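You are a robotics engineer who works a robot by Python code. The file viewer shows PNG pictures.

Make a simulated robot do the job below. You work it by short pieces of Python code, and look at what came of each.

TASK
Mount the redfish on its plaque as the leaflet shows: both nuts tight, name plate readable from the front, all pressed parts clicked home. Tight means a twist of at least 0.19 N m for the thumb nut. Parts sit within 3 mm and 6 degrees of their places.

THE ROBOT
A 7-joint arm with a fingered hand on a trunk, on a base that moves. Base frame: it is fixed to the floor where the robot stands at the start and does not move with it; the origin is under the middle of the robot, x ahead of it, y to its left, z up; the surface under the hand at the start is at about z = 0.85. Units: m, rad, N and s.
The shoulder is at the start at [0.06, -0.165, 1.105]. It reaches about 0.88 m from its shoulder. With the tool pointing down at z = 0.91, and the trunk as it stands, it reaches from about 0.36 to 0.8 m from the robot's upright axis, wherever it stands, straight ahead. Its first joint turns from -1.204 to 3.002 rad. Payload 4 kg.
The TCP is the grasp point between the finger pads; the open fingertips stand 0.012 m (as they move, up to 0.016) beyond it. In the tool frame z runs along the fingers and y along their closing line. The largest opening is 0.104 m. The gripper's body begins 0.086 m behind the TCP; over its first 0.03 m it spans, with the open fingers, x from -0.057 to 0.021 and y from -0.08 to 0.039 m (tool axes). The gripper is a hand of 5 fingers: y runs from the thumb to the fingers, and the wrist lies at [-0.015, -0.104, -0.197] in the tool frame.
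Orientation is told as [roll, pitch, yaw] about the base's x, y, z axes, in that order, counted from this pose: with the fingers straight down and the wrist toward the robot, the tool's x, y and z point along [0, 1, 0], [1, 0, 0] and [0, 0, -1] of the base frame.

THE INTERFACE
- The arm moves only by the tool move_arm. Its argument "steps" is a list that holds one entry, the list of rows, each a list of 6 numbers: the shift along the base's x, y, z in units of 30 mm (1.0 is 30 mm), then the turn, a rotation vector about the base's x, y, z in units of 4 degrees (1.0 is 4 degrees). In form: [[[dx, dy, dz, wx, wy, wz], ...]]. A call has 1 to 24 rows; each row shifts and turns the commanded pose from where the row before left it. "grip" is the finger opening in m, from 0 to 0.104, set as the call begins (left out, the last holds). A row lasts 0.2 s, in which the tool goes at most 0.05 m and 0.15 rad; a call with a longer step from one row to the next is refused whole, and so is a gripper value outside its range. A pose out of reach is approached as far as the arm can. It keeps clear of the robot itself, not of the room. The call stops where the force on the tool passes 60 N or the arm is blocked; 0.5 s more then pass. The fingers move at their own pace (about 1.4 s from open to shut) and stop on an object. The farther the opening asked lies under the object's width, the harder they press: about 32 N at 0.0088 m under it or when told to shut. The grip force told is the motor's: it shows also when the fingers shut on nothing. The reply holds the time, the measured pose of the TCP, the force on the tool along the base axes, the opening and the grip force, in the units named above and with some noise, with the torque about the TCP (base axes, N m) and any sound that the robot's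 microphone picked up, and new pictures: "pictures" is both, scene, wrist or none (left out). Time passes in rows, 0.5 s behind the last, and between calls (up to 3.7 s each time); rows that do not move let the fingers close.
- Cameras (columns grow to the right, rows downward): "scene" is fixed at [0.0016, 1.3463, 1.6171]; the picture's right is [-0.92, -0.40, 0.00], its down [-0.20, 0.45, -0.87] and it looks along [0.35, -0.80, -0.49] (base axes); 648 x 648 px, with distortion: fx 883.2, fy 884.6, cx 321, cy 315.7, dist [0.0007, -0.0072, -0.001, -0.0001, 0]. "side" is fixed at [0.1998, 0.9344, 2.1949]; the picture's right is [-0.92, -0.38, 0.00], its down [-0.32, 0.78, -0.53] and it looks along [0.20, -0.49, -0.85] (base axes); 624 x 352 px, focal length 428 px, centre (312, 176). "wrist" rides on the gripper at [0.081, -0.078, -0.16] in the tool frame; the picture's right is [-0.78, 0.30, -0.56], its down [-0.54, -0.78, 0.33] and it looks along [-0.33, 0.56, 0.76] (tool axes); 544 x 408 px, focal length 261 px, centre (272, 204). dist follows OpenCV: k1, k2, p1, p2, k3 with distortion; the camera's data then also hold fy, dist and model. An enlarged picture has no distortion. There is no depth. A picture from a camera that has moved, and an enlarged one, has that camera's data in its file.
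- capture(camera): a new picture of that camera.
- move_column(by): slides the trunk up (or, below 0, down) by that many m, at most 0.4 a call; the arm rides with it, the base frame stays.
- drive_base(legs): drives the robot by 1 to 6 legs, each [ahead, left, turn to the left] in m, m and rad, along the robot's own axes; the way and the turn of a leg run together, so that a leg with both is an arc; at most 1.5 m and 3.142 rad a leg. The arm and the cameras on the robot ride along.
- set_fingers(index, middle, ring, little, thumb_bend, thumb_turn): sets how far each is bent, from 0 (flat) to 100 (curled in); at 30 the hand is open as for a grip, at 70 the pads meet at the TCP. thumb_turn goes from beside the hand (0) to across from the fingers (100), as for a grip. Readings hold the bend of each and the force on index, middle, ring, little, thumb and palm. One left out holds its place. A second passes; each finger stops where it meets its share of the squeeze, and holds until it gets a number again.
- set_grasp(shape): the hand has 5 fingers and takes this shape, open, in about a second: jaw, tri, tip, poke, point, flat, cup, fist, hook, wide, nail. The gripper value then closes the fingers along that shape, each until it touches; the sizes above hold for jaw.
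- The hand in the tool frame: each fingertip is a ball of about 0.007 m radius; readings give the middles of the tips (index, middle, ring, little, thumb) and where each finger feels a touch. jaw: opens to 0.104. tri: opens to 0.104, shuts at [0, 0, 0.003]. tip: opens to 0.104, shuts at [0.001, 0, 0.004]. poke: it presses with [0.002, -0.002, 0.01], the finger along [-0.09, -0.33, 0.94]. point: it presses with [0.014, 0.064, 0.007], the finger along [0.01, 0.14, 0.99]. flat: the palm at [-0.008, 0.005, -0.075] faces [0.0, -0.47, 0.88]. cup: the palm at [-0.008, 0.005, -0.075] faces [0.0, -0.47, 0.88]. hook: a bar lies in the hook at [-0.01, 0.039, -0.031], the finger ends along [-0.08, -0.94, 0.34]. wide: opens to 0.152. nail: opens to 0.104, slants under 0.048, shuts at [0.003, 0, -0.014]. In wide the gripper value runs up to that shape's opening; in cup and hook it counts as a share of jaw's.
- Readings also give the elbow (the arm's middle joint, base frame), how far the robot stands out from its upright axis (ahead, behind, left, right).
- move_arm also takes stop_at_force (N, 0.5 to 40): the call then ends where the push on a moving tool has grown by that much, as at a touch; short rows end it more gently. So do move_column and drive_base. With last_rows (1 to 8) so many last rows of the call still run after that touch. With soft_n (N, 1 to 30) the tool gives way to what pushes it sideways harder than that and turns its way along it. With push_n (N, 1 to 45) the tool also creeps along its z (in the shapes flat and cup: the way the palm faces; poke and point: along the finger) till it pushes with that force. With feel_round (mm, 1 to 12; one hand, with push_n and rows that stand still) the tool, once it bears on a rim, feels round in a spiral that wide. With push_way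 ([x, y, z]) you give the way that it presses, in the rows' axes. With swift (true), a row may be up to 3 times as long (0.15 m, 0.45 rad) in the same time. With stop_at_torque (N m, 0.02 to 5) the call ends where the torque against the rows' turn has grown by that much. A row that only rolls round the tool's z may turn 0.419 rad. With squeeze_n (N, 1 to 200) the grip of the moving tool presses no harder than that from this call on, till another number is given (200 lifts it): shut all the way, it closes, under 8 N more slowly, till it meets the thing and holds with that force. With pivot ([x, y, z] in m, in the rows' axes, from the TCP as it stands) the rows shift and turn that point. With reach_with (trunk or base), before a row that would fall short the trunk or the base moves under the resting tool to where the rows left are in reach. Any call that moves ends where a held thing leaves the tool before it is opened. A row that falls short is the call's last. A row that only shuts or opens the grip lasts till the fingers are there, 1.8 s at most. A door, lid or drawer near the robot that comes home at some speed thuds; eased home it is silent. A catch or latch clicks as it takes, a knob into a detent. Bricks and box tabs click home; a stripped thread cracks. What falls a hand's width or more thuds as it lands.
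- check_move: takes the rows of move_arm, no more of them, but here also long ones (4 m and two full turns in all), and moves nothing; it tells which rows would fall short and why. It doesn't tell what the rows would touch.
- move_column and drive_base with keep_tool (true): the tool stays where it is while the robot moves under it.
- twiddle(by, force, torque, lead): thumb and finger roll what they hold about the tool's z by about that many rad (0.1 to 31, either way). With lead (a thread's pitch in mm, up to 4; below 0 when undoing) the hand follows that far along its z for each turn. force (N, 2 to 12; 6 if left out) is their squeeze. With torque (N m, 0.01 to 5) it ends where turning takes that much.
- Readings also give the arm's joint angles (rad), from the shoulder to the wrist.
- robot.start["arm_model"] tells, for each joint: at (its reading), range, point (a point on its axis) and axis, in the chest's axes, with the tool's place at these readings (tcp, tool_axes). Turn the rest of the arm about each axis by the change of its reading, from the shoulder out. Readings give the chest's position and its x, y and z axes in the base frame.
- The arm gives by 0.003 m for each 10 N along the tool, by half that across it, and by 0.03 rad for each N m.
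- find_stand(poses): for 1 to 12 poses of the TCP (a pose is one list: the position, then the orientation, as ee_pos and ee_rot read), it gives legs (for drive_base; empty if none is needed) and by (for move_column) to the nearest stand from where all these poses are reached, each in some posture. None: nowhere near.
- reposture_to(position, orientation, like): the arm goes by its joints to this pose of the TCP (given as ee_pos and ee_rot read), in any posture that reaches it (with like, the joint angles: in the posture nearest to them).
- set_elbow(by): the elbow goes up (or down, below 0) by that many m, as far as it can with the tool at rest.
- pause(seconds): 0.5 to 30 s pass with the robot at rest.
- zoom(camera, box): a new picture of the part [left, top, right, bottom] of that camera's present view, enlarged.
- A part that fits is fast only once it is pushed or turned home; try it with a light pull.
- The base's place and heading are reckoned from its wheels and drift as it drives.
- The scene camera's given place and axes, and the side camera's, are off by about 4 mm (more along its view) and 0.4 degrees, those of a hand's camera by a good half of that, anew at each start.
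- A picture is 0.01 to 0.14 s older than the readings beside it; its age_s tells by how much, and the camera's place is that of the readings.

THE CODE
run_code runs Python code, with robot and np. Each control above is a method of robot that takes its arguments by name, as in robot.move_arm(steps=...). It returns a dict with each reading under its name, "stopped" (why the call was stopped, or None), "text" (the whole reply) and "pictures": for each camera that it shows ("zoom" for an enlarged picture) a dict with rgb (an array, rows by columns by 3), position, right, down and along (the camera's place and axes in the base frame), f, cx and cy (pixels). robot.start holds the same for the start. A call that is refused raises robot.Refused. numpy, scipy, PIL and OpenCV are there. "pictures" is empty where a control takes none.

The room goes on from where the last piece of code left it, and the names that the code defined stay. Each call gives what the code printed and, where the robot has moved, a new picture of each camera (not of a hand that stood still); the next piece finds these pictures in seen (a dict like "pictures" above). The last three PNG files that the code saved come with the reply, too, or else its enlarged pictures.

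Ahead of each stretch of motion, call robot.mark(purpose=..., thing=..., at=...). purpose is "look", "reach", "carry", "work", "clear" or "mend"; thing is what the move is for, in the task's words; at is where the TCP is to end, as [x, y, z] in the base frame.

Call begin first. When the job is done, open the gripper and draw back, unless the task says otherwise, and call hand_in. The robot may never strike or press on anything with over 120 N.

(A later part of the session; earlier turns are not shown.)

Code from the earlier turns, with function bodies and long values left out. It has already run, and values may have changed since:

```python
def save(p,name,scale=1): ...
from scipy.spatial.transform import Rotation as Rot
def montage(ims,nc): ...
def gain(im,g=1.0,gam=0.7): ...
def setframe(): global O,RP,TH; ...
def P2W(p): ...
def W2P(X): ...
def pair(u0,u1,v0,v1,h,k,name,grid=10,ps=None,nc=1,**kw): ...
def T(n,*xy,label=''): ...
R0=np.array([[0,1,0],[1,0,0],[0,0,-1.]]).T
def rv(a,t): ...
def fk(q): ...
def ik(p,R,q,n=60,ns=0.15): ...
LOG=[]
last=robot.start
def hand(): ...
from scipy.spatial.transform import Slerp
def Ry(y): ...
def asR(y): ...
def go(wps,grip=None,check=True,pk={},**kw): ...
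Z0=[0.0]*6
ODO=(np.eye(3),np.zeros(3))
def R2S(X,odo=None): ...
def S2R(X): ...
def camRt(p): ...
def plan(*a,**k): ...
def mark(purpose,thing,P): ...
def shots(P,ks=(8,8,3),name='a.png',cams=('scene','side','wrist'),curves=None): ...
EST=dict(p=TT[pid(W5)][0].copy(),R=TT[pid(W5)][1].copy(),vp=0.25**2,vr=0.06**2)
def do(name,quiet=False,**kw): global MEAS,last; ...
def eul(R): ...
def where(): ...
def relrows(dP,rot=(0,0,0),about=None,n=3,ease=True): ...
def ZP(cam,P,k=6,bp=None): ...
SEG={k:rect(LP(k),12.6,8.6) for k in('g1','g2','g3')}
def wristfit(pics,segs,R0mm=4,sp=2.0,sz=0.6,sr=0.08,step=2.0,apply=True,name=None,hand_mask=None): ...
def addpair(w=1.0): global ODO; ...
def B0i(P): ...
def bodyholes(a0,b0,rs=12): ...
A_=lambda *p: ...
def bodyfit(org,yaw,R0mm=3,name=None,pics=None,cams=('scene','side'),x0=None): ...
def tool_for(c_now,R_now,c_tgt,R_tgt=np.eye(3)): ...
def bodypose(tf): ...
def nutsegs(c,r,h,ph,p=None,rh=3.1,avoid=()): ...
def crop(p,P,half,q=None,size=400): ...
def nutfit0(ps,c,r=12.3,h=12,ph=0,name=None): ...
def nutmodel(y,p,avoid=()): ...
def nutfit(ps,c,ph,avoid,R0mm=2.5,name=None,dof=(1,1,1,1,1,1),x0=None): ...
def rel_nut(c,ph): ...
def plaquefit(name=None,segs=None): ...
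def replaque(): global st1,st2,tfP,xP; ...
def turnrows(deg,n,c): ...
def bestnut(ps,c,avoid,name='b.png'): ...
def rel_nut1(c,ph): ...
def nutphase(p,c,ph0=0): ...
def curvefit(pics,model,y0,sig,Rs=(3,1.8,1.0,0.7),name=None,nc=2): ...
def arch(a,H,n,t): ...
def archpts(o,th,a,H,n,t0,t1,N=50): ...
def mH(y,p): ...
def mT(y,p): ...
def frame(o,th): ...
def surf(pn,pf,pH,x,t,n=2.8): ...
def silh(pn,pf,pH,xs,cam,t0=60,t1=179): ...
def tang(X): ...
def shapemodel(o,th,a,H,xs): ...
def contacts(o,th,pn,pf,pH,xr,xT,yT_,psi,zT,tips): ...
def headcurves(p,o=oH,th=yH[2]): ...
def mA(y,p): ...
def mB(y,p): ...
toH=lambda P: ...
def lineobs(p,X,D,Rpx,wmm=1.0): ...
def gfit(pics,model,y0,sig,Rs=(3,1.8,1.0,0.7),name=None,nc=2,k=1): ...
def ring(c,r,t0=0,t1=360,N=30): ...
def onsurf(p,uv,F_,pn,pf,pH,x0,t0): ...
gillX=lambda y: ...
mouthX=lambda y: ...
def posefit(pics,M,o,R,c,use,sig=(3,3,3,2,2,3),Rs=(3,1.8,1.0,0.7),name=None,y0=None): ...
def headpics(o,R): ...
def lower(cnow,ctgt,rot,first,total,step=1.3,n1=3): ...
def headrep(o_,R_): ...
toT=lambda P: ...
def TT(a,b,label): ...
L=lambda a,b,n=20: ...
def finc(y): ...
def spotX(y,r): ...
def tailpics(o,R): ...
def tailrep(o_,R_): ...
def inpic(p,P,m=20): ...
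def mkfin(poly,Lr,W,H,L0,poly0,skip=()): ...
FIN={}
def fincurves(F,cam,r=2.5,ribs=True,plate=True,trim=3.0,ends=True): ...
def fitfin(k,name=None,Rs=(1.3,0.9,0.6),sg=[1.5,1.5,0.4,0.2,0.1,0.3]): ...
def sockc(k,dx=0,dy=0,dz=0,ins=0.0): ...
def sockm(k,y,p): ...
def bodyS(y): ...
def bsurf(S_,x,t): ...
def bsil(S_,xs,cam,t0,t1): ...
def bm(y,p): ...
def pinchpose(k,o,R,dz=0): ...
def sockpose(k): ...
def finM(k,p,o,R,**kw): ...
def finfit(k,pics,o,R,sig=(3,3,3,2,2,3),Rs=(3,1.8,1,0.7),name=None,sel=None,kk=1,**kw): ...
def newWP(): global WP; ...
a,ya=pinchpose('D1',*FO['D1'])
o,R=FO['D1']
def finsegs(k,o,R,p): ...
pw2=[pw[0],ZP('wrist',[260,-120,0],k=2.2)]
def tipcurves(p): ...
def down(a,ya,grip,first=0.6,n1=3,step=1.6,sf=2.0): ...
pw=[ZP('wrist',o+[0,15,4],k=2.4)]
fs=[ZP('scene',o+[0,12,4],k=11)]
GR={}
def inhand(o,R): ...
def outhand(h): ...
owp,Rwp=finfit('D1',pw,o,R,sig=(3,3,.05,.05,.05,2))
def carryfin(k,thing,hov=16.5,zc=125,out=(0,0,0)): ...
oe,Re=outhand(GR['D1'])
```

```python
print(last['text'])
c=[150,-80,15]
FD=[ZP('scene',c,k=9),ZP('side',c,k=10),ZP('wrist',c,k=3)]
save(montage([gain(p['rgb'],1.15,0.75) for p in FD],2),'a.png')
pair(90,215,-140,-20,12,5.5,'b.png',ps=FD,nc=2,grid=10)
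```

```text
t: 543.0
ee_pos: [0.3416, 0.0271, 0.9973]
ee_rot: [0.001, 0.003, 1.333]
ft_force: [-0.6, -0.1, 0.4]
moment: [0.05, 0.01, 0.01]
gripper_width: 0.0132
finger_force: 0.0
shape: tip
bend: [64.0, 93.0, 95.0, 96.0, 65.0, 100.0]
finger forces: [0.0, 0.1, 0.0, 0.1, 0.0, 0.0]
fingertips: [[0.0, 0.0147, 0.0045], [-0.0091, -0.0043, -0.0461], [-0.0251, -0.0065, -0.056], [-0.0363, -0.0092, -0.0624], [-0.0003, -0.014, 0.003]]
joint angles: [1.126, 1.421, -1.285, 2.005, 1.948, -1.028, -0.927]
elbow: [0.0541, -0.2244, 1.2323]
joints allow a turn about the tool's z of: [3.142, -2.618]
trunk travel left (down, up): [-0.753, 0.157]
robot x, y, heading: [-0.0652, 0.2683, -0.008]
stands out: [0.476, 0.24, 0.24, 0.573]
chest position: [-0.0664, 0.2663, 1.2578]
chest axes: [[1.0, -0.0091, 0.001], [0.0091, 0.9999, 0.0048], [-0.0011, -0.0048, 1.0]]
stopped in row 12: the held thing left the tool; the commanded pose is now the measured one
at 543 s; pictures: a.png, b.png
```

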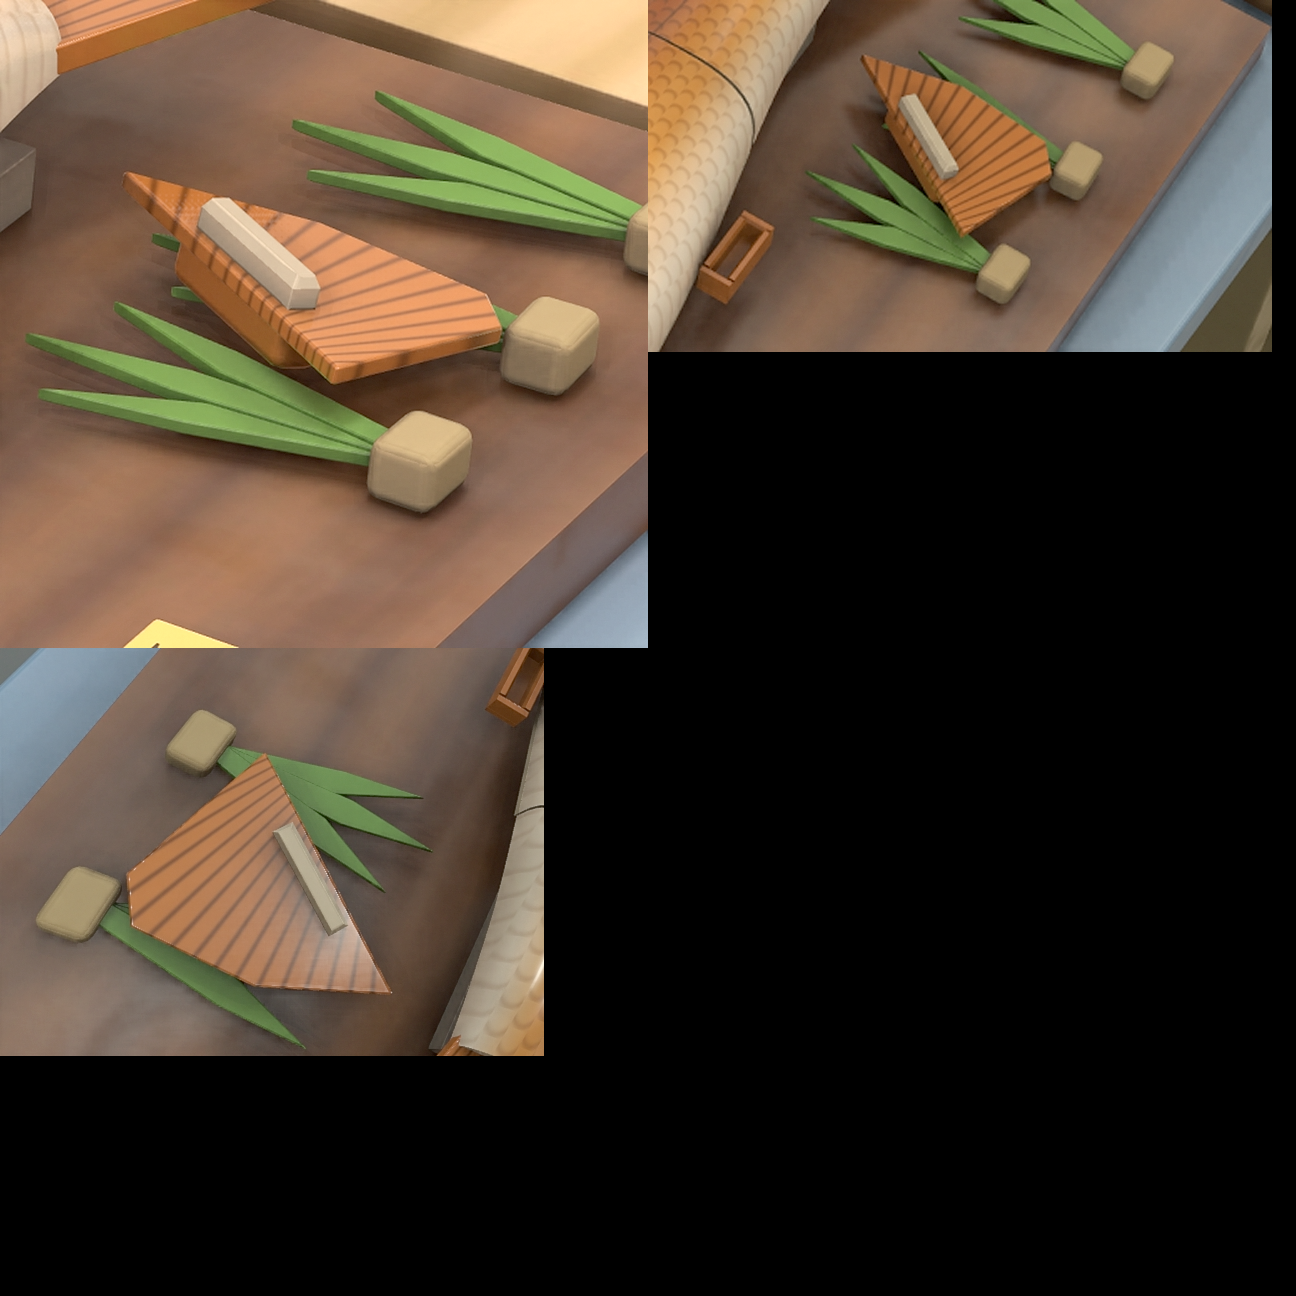

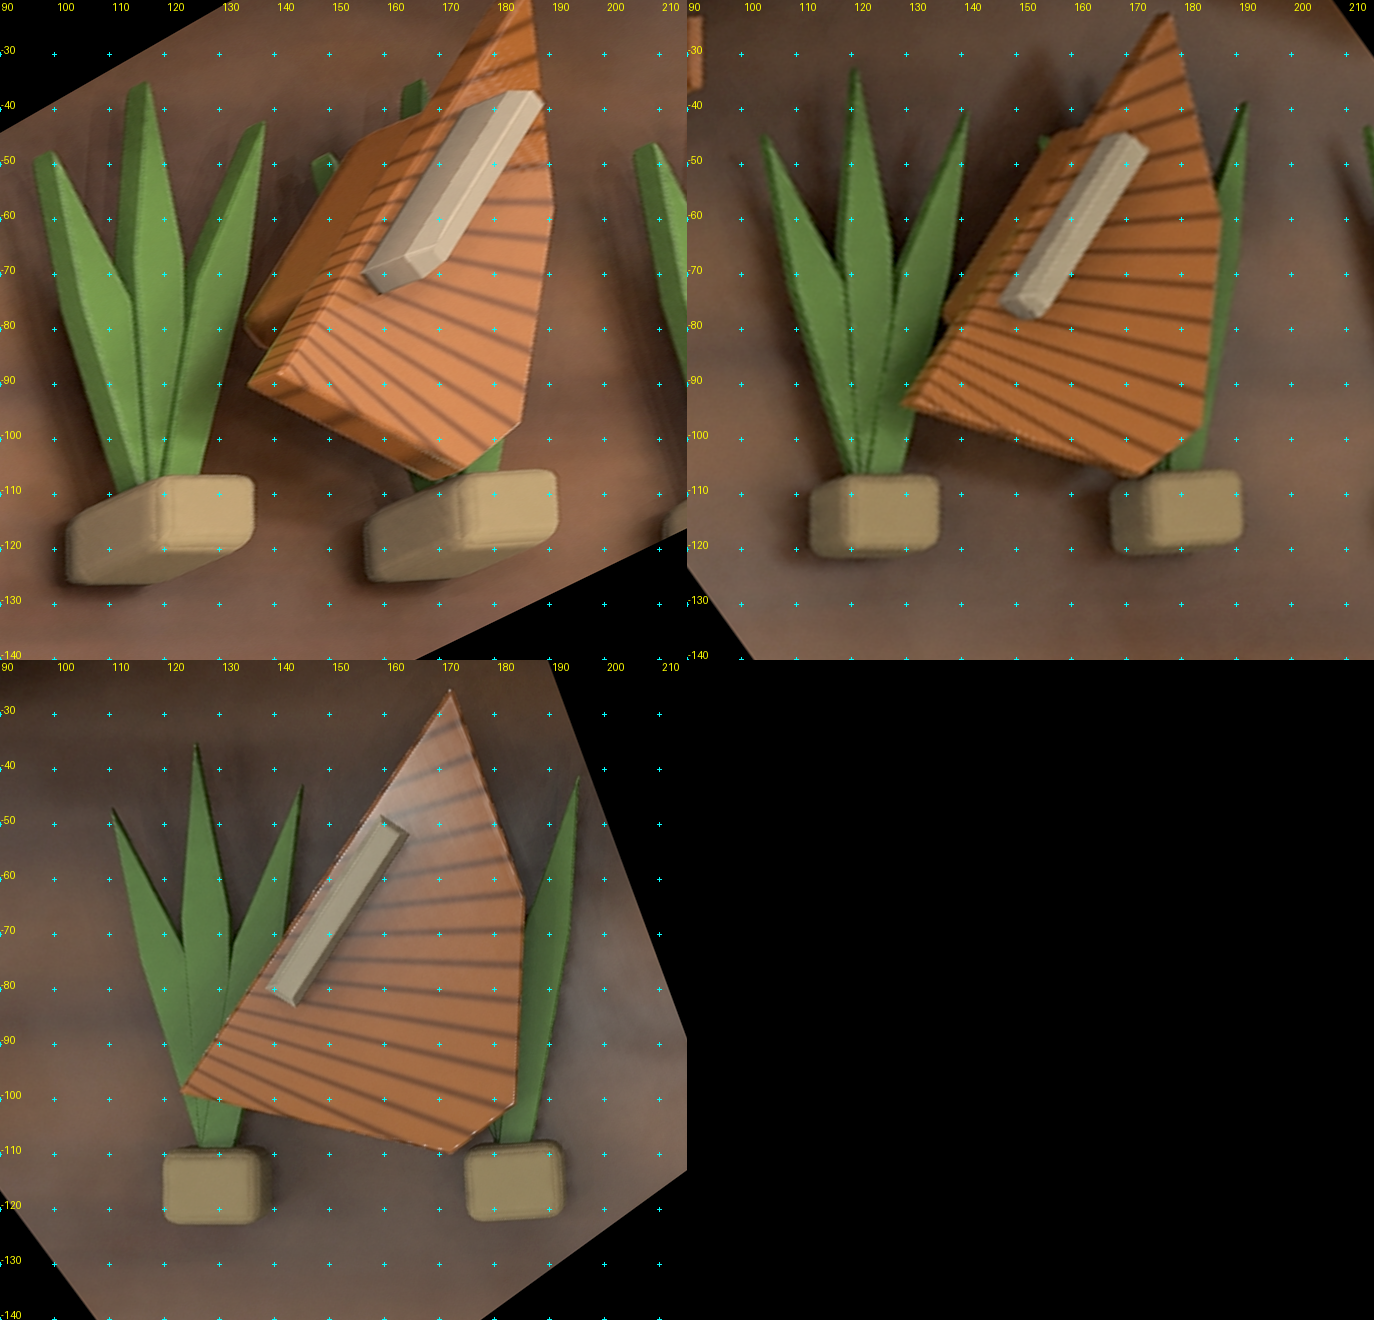

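```python
cA=T('b',(253,384),(903,404),(183,1088),label='front corner')
cR=T('b',(528,-0+1),(1163,14),(451,692),label='rear corner(approx)')
c2=T('b',(478,452),(1142,470),(452,1150),label='tip1')
c3=T('b',(521,422),(1202,425),(514,1103),label='tip2')
c4=T('b',(553,206),(1221,214),(525,900),label='slant end')
Pm=np.c_[FIN['D1']['poly'],np.zeros(5)];Q=np.array([cA,c2,c3,c4]);A=Pm[[0,1,2,3]]
U,S_,Vt=np.linalg.svd((Q-Q.mean(0)).T@(A-A.mean(0)));Rf=U@np.diag([1,1,np.linalg.det(U@Vt)])@Vt;of=Q.mean(0)-Rf@A.mean(0);print(of,Rf,(of+A@Rf.T-Q).round(1))
def upm(y,p):
    R=Rot.from_rotvec(np.radians(y[3:6])).as_matrix()@Rf;o=of+y[:3];cam=(W2P(camRt(p)[1])-o)@R;Pl=y[6:16].reshape(5,2);out=[]
    for i in range(5):
        a,b=Pl[i],Pl[(i+1)%5];d=(b-a)/np.linalg.norm(b-a);a0,b0=Pm[i,:2],Pm[(i+1)%5,:2];nn=np.array([-(b0-a0)[1],(b0-a0)[0]]);cam0=(W2P(camRt(p)[1])-of)@Rf
        face=nn@(cam0[:2]-a0)>0
        if face and i==4: z=0.3
        else: z=3.7 if face else 0.3
        out.append((o+L(np.r_[a+d*2,z],np.r_[b-d*2,z],FIN['D1']['n'][i])@R.T,0))
    return out
yu=gfit(FD[:2]+[FD[2]],upm,np.r_[np.zeros(6),Pm[:,:2].ravel()],[2,2,2,3,3,3]+[0.5]*10,Rs=(2,1.3,0.9,0.6),name='a.png')
Rf2=Rot.from_rotvec(np.radians(yu[3:6])).as_matrix()@Rf;of2=of+yu[:3];print(of2,Rf2);print((of2+np.c_[yu[6:].reshape(5,2),np.full(5,2.)]@Rf2.T).round(1))
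for nm,q in [('peg front top',((423,250),(1025,298),(283,990))),('peg rear top',((525,93),(1133,142),(395,825)))]:
    X=T('b',*q,label=nm);print('   fin frame',((X-of2)@Rf2).round(1))
```

```text
front corner [124.9 -95.8  19. ] [0.85, 0.99, 1.82]
rear corner(approx) [172.6 -26.1  19.1] [0.82, 1.94, 1.36]
tip1 [ 171.4 -106.6   15.2] [1.87, 0.91, 2.59]
tip2 [182.9 -98.6  13.4] [0.98, 1.06, 2.02]
slant end [185.  -61.3  15.3] [1.15, 1.61, 2.75]
[151.799  -64.5247  17.9111] [[ 0.5477  0.8323 -0.0856]
 [ 0.8365 -0.5467  0.0367]
 [-0.0162 -0.0917 -0.9957]] [[ 0.2  0.6  0.1]
 [ 0.8 -0.4 -0.7]
 [-0.3  0.2  0.6]
 [-0.7 -0.3 -0.1]]
[  1.03   0.45   1.36   3.19   1.84   0.95 -40.1   -5.25 -23.9   40.23 -11.65  44.59  19.5   26.23  43.94  -5.32] ['scene 119/125 med 0.06', 'side 108/137 med 0.13', 'wrist 70/90 med 0.16']
[152.8315 -64.0752  19.2666] [[ 0.5336  0.8374 -0.1186]
 [ 0.8456 -0.5261  0.0902]
 [ 0.0132 -0.1484 -0.9888]]
[[ 126.8  -95.    17.5]
 [ 173.5 -105.3   11. ]
 [ 183.7  -97.2   10.5]
 [ 185.   -61.2   13.7]
 [ 171.6  -23.9   18.7]]
peg front top [143.6 -78.   25.4] [1.65, 1.27, 2.7]
   fin frame [-16.6  -1.3  -6.2]
peg rear top [163.1 -49.5  24.7] [1.74, 0.83, 2.45]
   fin frame [17.9  0.1 -5.3]
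at 543 s; pictures: a.png
```

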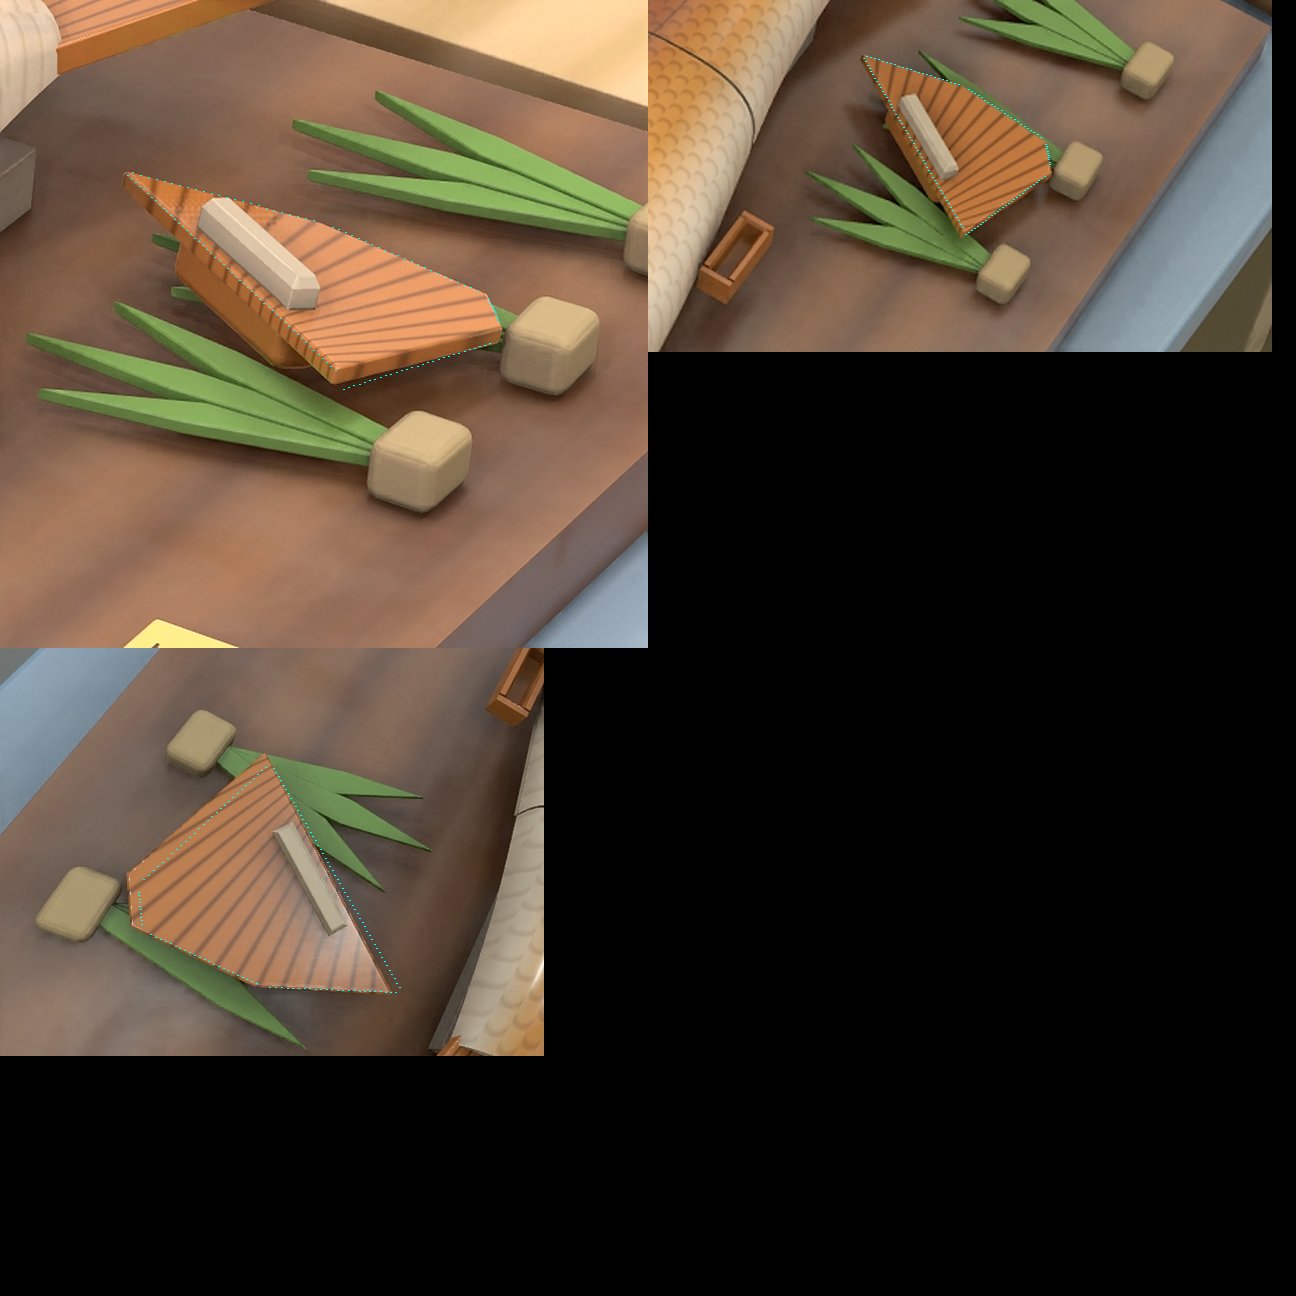

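```python
yu=gfit(FD[:2],upm,yu,[2,2,2,3,3,3]+[0.3]*10,Rs=(2,1.3,0.9,0.6),name='a.png')
Rf2=Rot.from_rotvec(np.radians(yu[3:6])).as_matrix()@Rf;of2=of+yu[:3];PL=yu[6:].reshape(5,2);print(of2,Rf2);print((of2+np.c_[PL,np.full(5,2.)]@Rf2.T).round(1))
newWP();pw=[ZP('wrist',[150,-80,15],k=2.5),ZP('wrist',[-20,-100,0],k=2.0)]
x=wristfit(pw,[(X[0],X[-1]) for X,_ in upm(yu,pw[0])]+[SEG['plaque'][1]],5,4,sz=1.5,sr=0.2,step=1.0,name='b.png')
import json
print(robot.start['arm_model'])
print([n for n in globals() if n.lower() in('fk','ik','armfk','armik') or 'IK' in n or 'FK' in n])
```

```text
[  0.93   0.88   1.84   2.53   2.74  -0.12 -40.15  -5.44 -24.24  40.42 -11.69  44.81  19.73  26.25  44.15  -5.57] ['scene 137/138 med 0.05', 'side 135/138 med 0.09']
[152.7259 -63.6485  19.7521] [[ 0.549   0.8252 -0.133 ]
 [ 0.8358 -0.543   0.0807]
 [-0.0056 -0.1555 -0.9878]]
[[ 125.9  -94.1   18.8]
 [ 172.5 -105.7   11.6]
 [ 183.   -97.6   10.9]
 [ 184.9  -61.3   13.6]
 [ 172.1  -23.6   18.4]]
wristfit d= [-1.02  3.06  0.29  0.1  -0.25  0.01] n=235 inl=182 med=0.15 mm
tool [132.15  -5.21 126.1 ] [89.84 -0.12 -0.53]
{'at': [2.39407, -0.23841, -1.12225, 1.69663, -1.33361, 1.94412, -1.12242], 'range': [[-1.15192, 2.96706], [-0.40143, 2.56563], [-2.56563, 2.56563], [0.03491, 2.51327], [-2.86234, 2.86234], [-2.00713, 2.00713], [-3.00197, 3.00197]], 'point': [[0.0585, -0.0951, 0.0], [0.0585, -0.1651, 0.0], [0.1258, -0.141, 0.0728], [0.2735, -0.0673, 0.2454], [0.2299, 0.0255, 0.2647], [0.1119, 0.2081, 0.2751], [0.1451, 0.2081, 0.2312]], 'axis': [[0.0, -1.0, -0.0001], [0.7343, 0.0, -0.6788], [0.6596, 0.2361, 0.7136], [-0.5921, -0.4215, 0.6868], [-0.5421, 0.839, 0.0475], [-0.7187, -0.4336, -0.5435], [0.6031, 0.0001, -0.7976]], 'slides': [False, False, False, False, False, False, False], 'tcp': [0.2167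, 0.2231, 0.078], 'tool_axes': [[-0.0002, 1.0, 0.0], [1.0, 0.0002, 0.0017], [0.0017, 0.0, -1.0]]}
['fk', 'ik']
at 543 s; pictures: a.png, b.png
```

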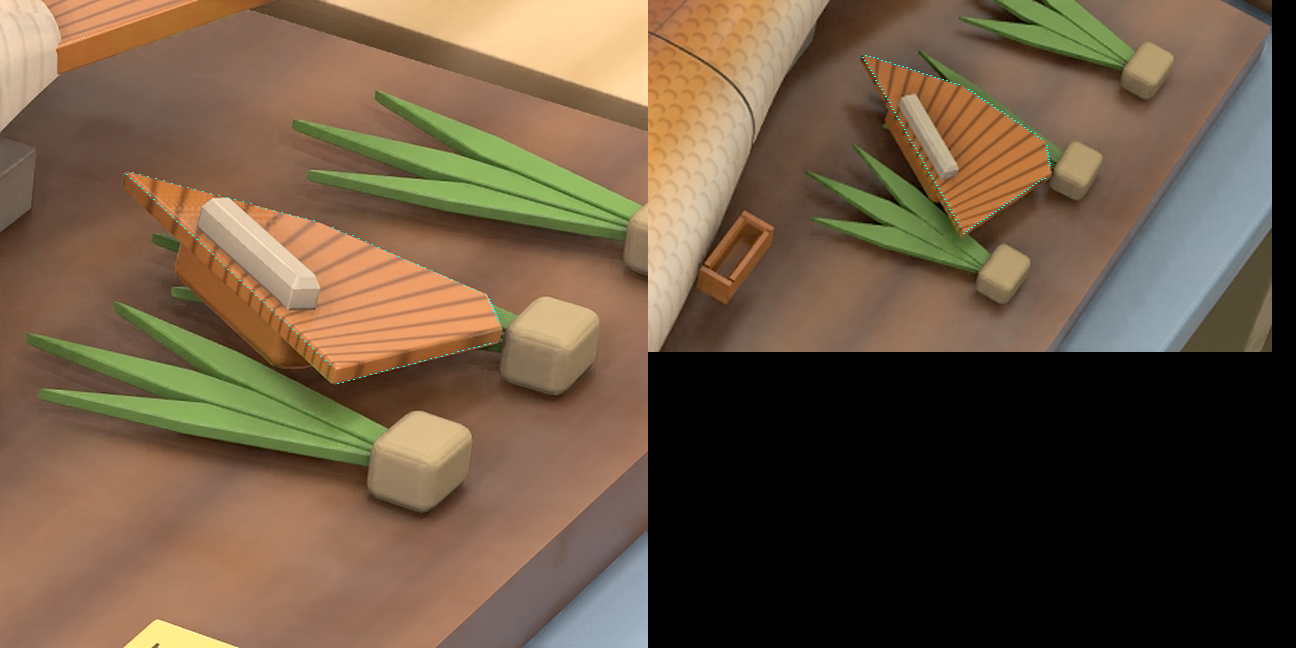

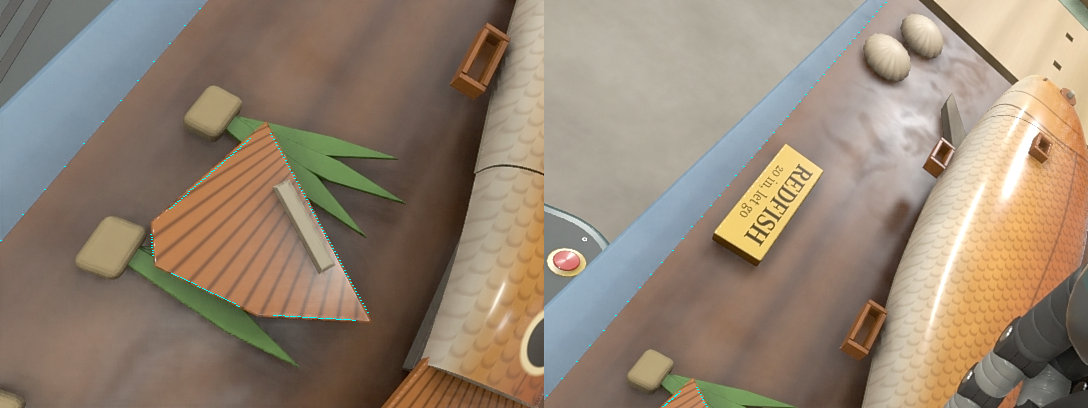

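```python
P,_=where()
ps=[ZP('scene',P+[0,0,8],k=18),ZP('wrist',P+[0,0,0],k=5)]
save(montage([gain(p['rgb'],1.3,0.75) for p in ps],2),'a.png')
print(W2P(R2S(np.array(last['chest position']))))
# earlier grips: squeeze and touch points of all small-part pinches
for i,(n,kw,r) in enumerate(LOG):
    if kw.get('grip',1)<0.004 and r.get('shape') in('tip','nail','tri'):
        r2=LOG[min(i+1,len(LOG)-1)][2]
        print(i,round(r['t']),r['shape'],kw.get('squeeze_n'),'w',r['gripper_width'],r2['gripper_width'],[l for l in r2['text'].split('\n') if l.startswith('touch')][:1],np.round(np.array(r2['fingertips'])[[0,4]]*1000,1).tolist())
```

```text
[  -3.7632 -461.5264  388.1155]
13 45 tip 16 w 0.0132 0.0122 ['touch: [[0.0013, 0.0081, 0.0039], -, -, -, [0.0012, -0.0106, 0.0026]]'] [[1.2, 11.7, 3.6], [0.1, -15.5, 3.5]]
22 66 tip 16 w 0.0142 0.0125 ['touch: [[0.0009, 0.0074, 0.0049], -, -, -, [0.0014, -0.0121, 0.003]]'] [[0.4, 11.0, 3.7], [0.6, -14.6, 2.3]]
29 82 tip 10 w 0.0168 0.0161 ['touch: [[0.0006, 0.0081, 0.0034], -, -, -, [-0.0002, -0.0107, 0.0025]]'] [[1.3, 11.9, 2.6], [1.0, -15.1, 2.5]]
37 100 nail 9 w 0.0246 0.0224 ['touch: [[0.0006, 0.0145, -0.0109], -, -, -, [0.0011, -0.0147, -0.012]]'] [[3.2, 17.9, -12.9], [1.6, -20.4, -15.4]]
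44 117 nail 7 w 0.0324 0.0318 ['touch: [[0.0015, 0.0182, -0.011], -, -, -, [0.0012, -0.0201, -0.0095]]'] [[2.3, 23.0, -13.9], [2.0, -25.0, -15.5]]
51 132 nail 7 w 0.0321 0.0317 ['touch: [[0.0009, 0.0176, -0.0096], -, -, -, [0.0018, -0.0186, -0.0118]]'] [[2.6, 23.3, -13.5], [1.6, -24.8, -15.3]]
60 149 tip 8 w 0.0189 0.0186 ['touch: [[0.0001, 0.0114, 0.0026], -, -, -, [0.0012, -0.0085, 0.003]]'] [[-0.8, 16.2, 2.6], [0.5, -15.2, 3.0]]
66 160 tip 8 w 0.0223 0.0212 ['touch: [[-0.0012, 0.0118, 0.0037], -, -, -, [-0.0013, -0.01, 0.003]]'] [[1.4, 17.1, 3.8], [0.8, -14.8, 2.8]]
84 200 tip 9 w 0.0222 0.0209 ['touch: [[-0.0007, 0.0119, 0.004], -, -, -, [-0.0017, -0.0115, 0.0034]]'] [[1.4, 16.9, 3.6], [0.2, -17.9, 3.0]]
98 311 tip 28 w 0.0162 0.0148 ['touch: [[0.0004, 0.0122, 0.004], -, -, -, [-0.001, -0.0112, 0.0017]]'] [[1.8, 15.4, 3.9], [-2.4, -16.1, 2.1]]
103 324 tip 12 w 0.0202 0.0202 ['touch: [[0.0005, 0.0114, 0.0035], -, -, -, [0.0002, -0.0116, 0.0026]]'] [[-0.3, 14.7, 4.5], [0.2, -17.0, 2.8]]
109 390 tip 28 w 0.0154 0.0025 ['touch: [[-0.0014, 0.0046, 0.0097], -, -, -, [-0.0098, -0.0114, 0.0095]]'] [[2.2, 3.7, 3.0], [-8.3, -8.3, 0.9]]
113 400 tip 26 w 0.0082 0.0055 ['touch: [[0.0018, 0.0088, 0.0053], -, -, -, [-0.012, -0.0094, 0.0007]]'] [[2.4, 9.7, 3.2], [-12.9, -9.5, 1.8]]
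119 417 tip 15 w 0.0203 0.0202 ['touch: [[0.0014, 0.0116, 0.0038], -, -, -, [-0.0008, -0.012, 0.0028]]'] [[-0.5, 16.7, 4.1], [-1.5, -17.6, 2.8]]
121 419 tip 28 w 0.0204 0.0034 ['touch: [-, -, -, -, [-0.0042, 0.0017, 0.003]]'] [[1.2, 9.5, 2.6], [-7.5, 4.1, -0.9]]
122 422 tip 200 w 0.0034 0.0003 [] [[4.4, -13.1, -4.3], [-5.9, 10.8, -4.2]]
126 428 tip 19 w 0.0183 0.0165 ['touch: [[-0.0008, 0.0103, 0.0042], -, -, -, [-0.0012, -0.0123, 0.0029]]'] [[1.2, 15.3, 4.1], [-3.3, -18.2, 3.4]]
133 436 tip 25 w 0.0132 0.0325 [] [[-0.1, 22.8, 4.3], [0.1, -23.5, 2.9]]
138 441 tip 21 w 0.0127 0.0321 [] [[0.6, 20.0, 3.8], [-0.9, -23.0, 1.7]]
140 444 tip 10 w 0.0158 0.0142 ['touch: [[0.0015, 0.0099, 0.0041], -, -, -, [-0.0022, -0.012, 0.0024]]'] [[2.6, 11.8, 3.1], [-2.8, -14.8, 2.2]]
145 478 tip 12 w 0.0187 0.0165 ['touch: [[0.0001, 0.0123, 0.0028], -, -, -, [-0.0046, -0.0094, 0.003]]'] [[0.8, 16.6, 3.6], [-6.2, -15.0, 3.1]]
146 480 tip 24 w 0.0165 0.0162 ['touch: [[0.0, 0.0119, 0.0038], -, -, -, [-0.0039, -0.0097, 0.0026]]'] [[0.8, 16.6, 3.6], [-5.0, -15.5, 2.3]]
152 483 tip 26 w 0.0165 0.0166 ['touch: [[0.0004, 0.0133, 0.0036], -, -, -, [-0.0008, -0.0113, 0.0025]]'] [[1.2, 15.9, 3.8], [-2.4, -14.2, 2.8]]
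178 540 tip 10 w 0.0371 0.0132 [] [[0.0, 14.7, 4.5], [-0.3, -14.0, 3.0]]
at 543 s; pictures: a.png
```

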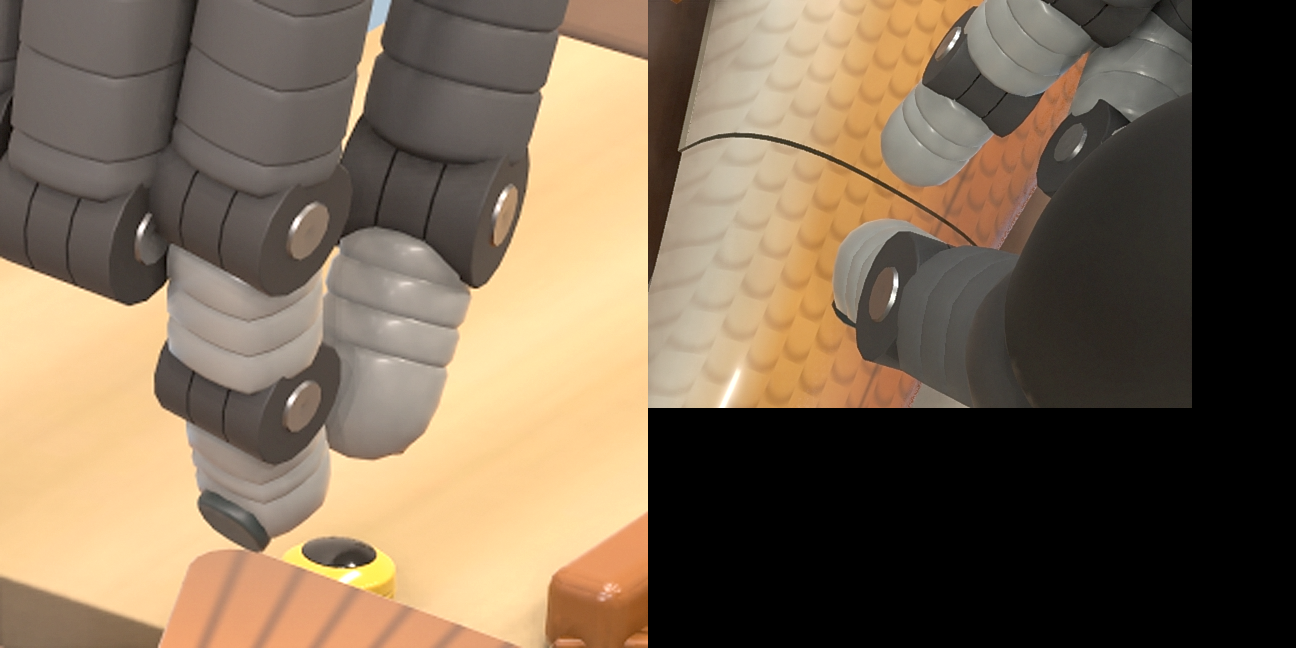

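```python
for i in list(range(33,56)):
    n,kw,r=LOG[i];k2={k:(v if k!='steps' else '%d rows sum %s'%(len(v[0]),np.round(np.array(v[0]).sum(0)[:3]*30,1))) for k,v in kw.items()}
    print(i,n,k2,'| t',r['t'],'z',round(W2P(np.array(r['ee_pos']))[2],1),'Fz',r['ft_force'][2],'w',r['gripper_width'],r['finger forces'][0],r['finger forces'][4],[l[7:] for l in r['text'].split('\n') if l.startswith('touch')][:1],np.round(np.array(r['fingertips'])[[0,4]]*1000,1).tolist())
print(np.round(np.array(LOG[37][2]['fingertips'])*1000,1))
for i in range(175,180):
    n,kw,r=LOG[i];print(i,r['t'],r['finger forces'])
print(np.round(np.array(LOG[179][1]['steps'][0])[:,:3]*30,1))
```

```text
33 move_arm {'steps': '5 rows sum [ 0.9  3.9 45. ]', 'grip': 0.032} | t 90.2 z 59.8 Fz -0.1 w 0.0326 0.0 0.0 [] [[0.0, 22.5, 4.1], [0.6, -23.9, 2.8]]
34 set_grasp {'shape': 'nail'} | t 91.1 z 59.5 Fz -0.3 w 0.0989 0.0 0.0 [] [[-0.2, 58.0, 1.8], [-0.2, -59.3, 2.4]]
35 move_arm {'steps': '19 rows sum [317.  487.5 -35.6]', 'grip': 0.038} | t 95.9 z 23.8 Fz 0.1 w 0.038 0.0 0.1 [] [[2.2, 25.5, -14.3], [1.4, -27.1, -15.5]]
36 move_arm {'steps': '9 rows sum [ -1.3  -5.5 -38.2]', 'stop_at_force': 2.5} | t 98.5 z -12.7 Fz 1.0 w 0.038 0.2 0.0 [] [[2.2, 25.5, -14.3], [1.4, -27.1, -15.5]]
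37 move_arm {'steps': '2 rows sum [0. 0. 0.]', 'grip': 0.0, 'squeeze_n': 9, 'push_n': 2} | t 99.8 z -12.5 Fz 2.3 w 0.0246 9.6 7.6 ['[[0.0004, 0.0141, -0.0097], -, -, -, [0.0002, -0.0154, -0.0123]]'] [[2.2, 18.9, -14.1], [1.9, -21.1, -16.0]]
38 move_arm {'steps': '19 rows sum [-293.4 -369.9   20.3]'} | t 104.1 z 7.9 Fz 0.5 w 0.0224 8.6 8.8 ['[[0.0006, 0.0145, -0.0109], -, -, -, [0.0011, -0.0147, -0.012]]'] [[3.2, 17.9, -12.9], [1.6, -20.4, -15.4]]
39 move_arm {'steps': '9 rows sum [  1.7   0.9 -15.3]', 'stop_at_force': 9} | t 106.2 z -6.2 Fz 4.9 w 0.023 10.3 11.1 ['[[-0.0005, 0.0135, -0.0098], -, -, -, [-0.0004, -0.0155, -0.0123]]'] [[2.4, 18.1, -14.6], [1.6, -20.4, -15.4]]
40 move_arm {'steps': '4 rows sum [0.  0.  2.8]'} | t 107.1 z -5.7 Fz -2.3 w 0.0226 8.0 7.2 ['[[0.0011, 0.0141, -0.0105], -, -, -, [0.0021, -0.015, -0.0144]]'] [[2.4, 18.1, -14.6], [1.6, -20.4, -15.4]]
41 move_arm {'steps': '1 rows sum [0. 0. 0.]', 'grip': 0.047} | t 108.8 z -5.4 Fz 0.5 w 0.0475 0.0 0.0 [] [[1.1, 30.5, -14.7], [0.9, -30.3, -13.6]]
42 move_arm {'steps': '16 rows sum [227.9 350.4  21.3]'} | t 112.6 z 16.0 Fz 0.2 w 0.0475 0.0 0.0 [] [[1.1, 30.5, -14.7], [0.9, -30.3, -13.6]]
43 move_arm {'steps': '7 rows sum [ -0.8  -0.6 -30.9]', 'stop_at_force': 2.0} | t 114.7 z -10.5 Fz 0.2 w 0.0475 0.0 0.0 [] [[1.1, 30.5, -14.7], [0.9, -30.3, -13.6]]
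44 move_arm {'steps': '2 rows sum [0. 0. 0.]', 'grip': 0.0, 'squeeze_n': 7, 'push_n': 2.5} | t 116.8 z -13.2 Fz 3.7 w 0.0324 7.2 7.9 ['[[0.0018, 0.0182, -0.0107], -, -, -, [0.0004, -0.0204, -0.0104]]'] [[2.3, 23.0, -13.9], [2.0, -25.0, -15.5]]
45 move_arm {'steps': '16 rows sum [-180.7 -166.1   19.7]'} | t 120.4 z 6.2 Fz -0.7 w 0.0318 6.2 6.6 ['[[0.0015, 0.0182, -0.011], -, -, -, [0.0012, -0.0201, -0.0095]]'] [[2.3, 23.0, -13.9], [2.0, -25.0, -15.5]]
46 move_arm {'steps': '9 rows sum [  1.7   0.6 -13.8]', 'stop_at_force': 9} | t 122.7 z -5.9 Fz 6.4 w 0.0321 8.2 11.2 ['[[0.0014, 0.0182, -0.0103], -, -, -, [0.0021, -0.02, -0.0104]]'] [[2.3, 23.0, -13.9], [2.0, -25.0, -15.5]]
47 move_arm {'steps': '4 rows sum [0.  0.  3.2]'} | t 123.6 z -6.6 Fz -1.9 w 0.0314 6.4 8.9 ['[[0.001, 0.0181, -0.0111], -, -, -, [0.0011, -0.02, -0.0095]]'] [[2.3, 23.0, -13.9], [1.5, -24.9, -13.4]]
48 move_arm {'steps': '1 rows sum [0. 0. 0.]', 'grip': 0.047} | t 125.1 z -4.6 Fz 0.3 w 0.0467 0.1 0.0 [] [[1.2, 31.1, -14.3], [1.3, -31.3, -15.1]]
49 move_arm {'steps': '12 rows sum [195.4 233.4  19.5]'} | t 127.9 z 14.0 Fz -0.1 w 0.0471 0.0 0.0 [] [[1.2, 31.1, -14.3], [1.3, -31.3, -15.1]]
50 move_arm {'steps': '6 rows sum [ -0.   -2.  -28.4]', 'stop_at_force': 2.0} | t 129.9 z -11.2 Fz 1.5 w 0.0469 0.0 1.9 ['[-, -, -, -, [-0.0038, -0.0253, -0.0063]]'] [[1.2, 31.1, -14.3], [1.3, -31.3, -15.1]]
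51 move_arm {'steps': '2 rows sum [0. 0. 0.]', 'grip': 0.0, 'squeeze_n': 7, 'push_n': 2.5} | t 131.9 z -11.5 Fz 2.3 w 0.0321 7.4 6.8 ['[[0.0004, 0.0178, -0.011], -, -, -, [0.0012, -0.0193, -0.0125]]'] [[2.6, 23.3, -13.5], [1.6, -24.8, -15.3]]
52 move_arm {'steps': '15 rows sum [-172.1 -182.3   18.7]'} | t 135.6 z 6.3 Fz -0.7 w 0.0317 6.8 6.2 ['[[0.0009, 0.0176, -0.0096], -, -, -, [0.0018, -0.0186, -0.0118]]'] [[2.6, 23.3, -13.5], [1.6, -24.8, -15.3]]
53 move_arm {'steps': '9 rows sum [  0.7  -0.7 -13.9]', 'stop_at_force': 9} | t 137.7 z -6.2 Fz 4.8 w 0.0318 7.1 10.2 ['[[0.0019, 0.0177, -0.0108], -, -, -, [0.0021, -0.0199, -0.0123]]'] [[2.2, 22.0, -13.7], [1.6, -24.8, -15.3]]
54 move_arm {'steps': '4 rows sum [0.  0.  2.9]'} | t 138.6 z -6.5 Fz -0.9 w 0.0319 6.2 7.3 ['[[0.0014, 0.0187, -0.0114], -, -, -, [0.0016, -0.0202, -0.0111]]'] [[2.2, 22.0, -13.7], [1.6, -24.8, -15.3]]
55 move_arm {'steps': '3 rows sum [0.  0.  1.2]'} | t 139.3 z -5.0 Fz -3.9 w 0.0308 5.5 7.2 ['[[0.0006, 0.0186, -0.0106], -, -, -, [0.0027, -0.0196, -0.0104]]'] [[2.2, 22.0, -13.7], [2.1, -25.9, -14.2]]
[[  2.2  18.9 -14.1]
 [ -9.8  -3.  -51. ]
 [-24.9  -6.9 -59.4]
 [-35.8  -8.  -64.3]
 [  1.9 -21.1 -16. ]]
175 528.3 [0.1, 0.1, 0.0, 0.1, 0.0, 0.0]
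176 537.8 [0.1, 0.0, 0.0, 0.1, 0.0, 0.0]
177 539.1 [0.1, 0.0, 0.0, 0.0, 0.0, 0.0]
178 540.2 [6.0, 0.0, 0.0, 0.0, 6.0, 0.0]
179 543.0 [0.0, 0.1, 0.0, 0.1, 0.0, 0.0]
[[  0.    0.    6.4]
 [  0.    0.   15.1]
 [  0.    0.   23.8]
 [  1.    1.2  32.5]
 [ 16.6  19.3  29.2]
 [ 26.4  30.7   7.2]
 [ 27.   31.4   0. ]
 [ 27.   31.4   0. ]
 [ 27.   31.4   0. ]
 [ 27.   31.4   0. ]
 [ 27.   31.4   0. ]
 [ 27.   31.4   0. ]
 [ 27.   31.4   0. ]
 [ 26.6  30.9   0. ]
 [ 23.3  27.    0. ]
 [ 19.1  22.3  -1.7]
 [  8.5  11.6 -16.9]
 [ -0.7   1.  -17.2]
 [ -0.8   0.2 -11.1]
 [ -0.4   0.1  -5. ]]
at 543 s; pictures: none, as the robot has not moved
```

```python
def chestT():
    return np.array(last['chest position']),np.array(last['chest axes']).T
def armpts(q):
    c,A=chestT();p,R,ps,ax=fk(q);return W2P(R2S(c+np.vstack([ps,p])@A.T))
def ikP(P,Rw,q):
    c,A=chestT();return ik(A.T@(S2R(P2W(P))-c),A.T@ODO[0].T@Rw,np.array(q,float))
q0=np.array(last['joint angles']);print(armpts(q0).round(0))
def toolR(xd,zd):
    z=np.array(zd,float);z/=np.linalg.norm(z);x=np.array(xd,float);x-=z*(x@z);x/=np.linalg.norm(x);return RP@np.stack([x,np.cross(z,x),z],1)
fx,fy,fz=Rf2.T
Rpick=toolR(np.cross([0,0,1],fx)*-1,[0,0,-1]);print(eul(Rpick),(RP.T@Rpick).round(2))
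def Rtilt(a,yaw=90): # camera side down
    Rb=RP.T@Ry(yaw);return RP@Rb@rv([0,1,0],np.radians(-a))
print((RP.T@Rtilt(100)).round(2))
Ppick=np.array([153,-64,14]);Pfin=np.array([365,-65,40])
seq=[(Ppick+[0,0,60],Rpick),(Ppick,Rpick),(Ppick+[0,0,50],Rpick),(np.array([260,-75,75]),Rtilt(25,115)),(np.array([345,-75,75]),Rtilt(55,95)),(np.array([365,-72,65]),Rtilt(85,90)),(Pfin,Rtilt(100,90))]
q=q0.copy();Pp,Rp=where()
for Pn,Rn in seq:
    sl=Slerp([0,1],Rot.from_matrix([Rp@R0.T,Rn@R0.T]))
    for s in np.linspace(0,1,8)[1:]: q,e=ikP(Pp+(Pn-Pp)*s,sl(s).as_matrix()@R0,q)
    print(Pn,q.round(2),round(e,4),armpts(q)[[3,5]].round(0).tolist());Pp,Rp=Pn,Rn
for n in range(2,len(seq)+1):
    rows=plan([(*P_,R_) for P_,R_ in seq[:n]],rad=5);print(n,robot.check_move(steps=[rows])['text'].split('\n')[0][:400])
ps=[ZP('scene',[420,-175,-40],k=4),ZP('side',[420,-175,-20],k=4)]
pair(250,600,-260,-60,-20,2.2,'a.png',ps=ps,nc=2,grid=20)
save(montage([gain(p['rgb'],1.15,0.75) for p in ps],2),'b.png')
```

```text
[[  76. -383.  388.]
 [ 144. -368.  387.]
 [ 239. -332.  380.]
 [ 454. -230.  361.]
 [ 395. -145.  347.]
 [ 239.    4.  324.]
 [ 206.    5.  280.]
 [ 135.  -10.  126.]]
[146.7041   0.       0.    ] [[ 0.84 -0.55  0.  ]
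 [-0.55 -0.84  0.  ]
 [ 0.    0.   -1.  ]]
[[-0.   -1.   -0.  ]
 [ 0.17 -0.    0.98]
 [-0.98  0.    0.17]]
[153 -64  74] [ 1.02  1.24 -1.27  1.89  1.97 -1.52 -1.76] 0.0 [[426.0, -188.0, 324.0], [198.0, 32.0, 271.0]]
[153 -64  14] [ 0.94  1.19 -1.33  1.81  1.91 -1.43 -1.84] 0.0 [[418.0, -182.0, 305.0], [198.0, 32.0, 211.0]]
[153 -64  64] [ 1.05  1.24 -1.33  1.88  1.97 -1.49 -1.78] 0.0 [[425.0, -185.0, 325.0], [198.0, 32.0, 261.0]]
[260 -75  75] [ 1.11  1.84 -1.63  2.02  2.36 -0.87 -2.26] 0.0 [[483.0, -356.0, 416.0], [384.0, -94.0, 260.0]]
[345 -75  75] [ 1.99  2.42 -2.24  1.97  2.25 -0.88 -2.62] 0.0 [[423.0, -528.0, 275.0], [462.0, -218.0, 200.0]]
[365 -72  65] [ 2.35  2.57 -2.29  1.81  2.31 -1.07 -3.  ] 0.0784 [[378.0, -507.0, 183.0], [481.0, -205.0, 158.0]]
[365 -65  40] [ 2.59  2.57 -2.23  1.69  2.22 -1.28 -3.  ] 0.1512 [[367.0, -455.0, 145.0], [507.0, -169.0, 172.0]]
2 every row is in reach
3 every row is in reach
4 every row is in reach
5 every row is in reach
6 every row is in reach
7 would fall short: row 22, 23, 24 (row 22: joint 6, 7 at its end (1 is at the shoulder); short by 0.006 m and 0.052 rad; another posture of the arm reaches the last pose; with reach_with the robot looks for a place from which the rows are in reach)
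at 543 s; pictures: scene, wrist, side, a.png, b.png
```

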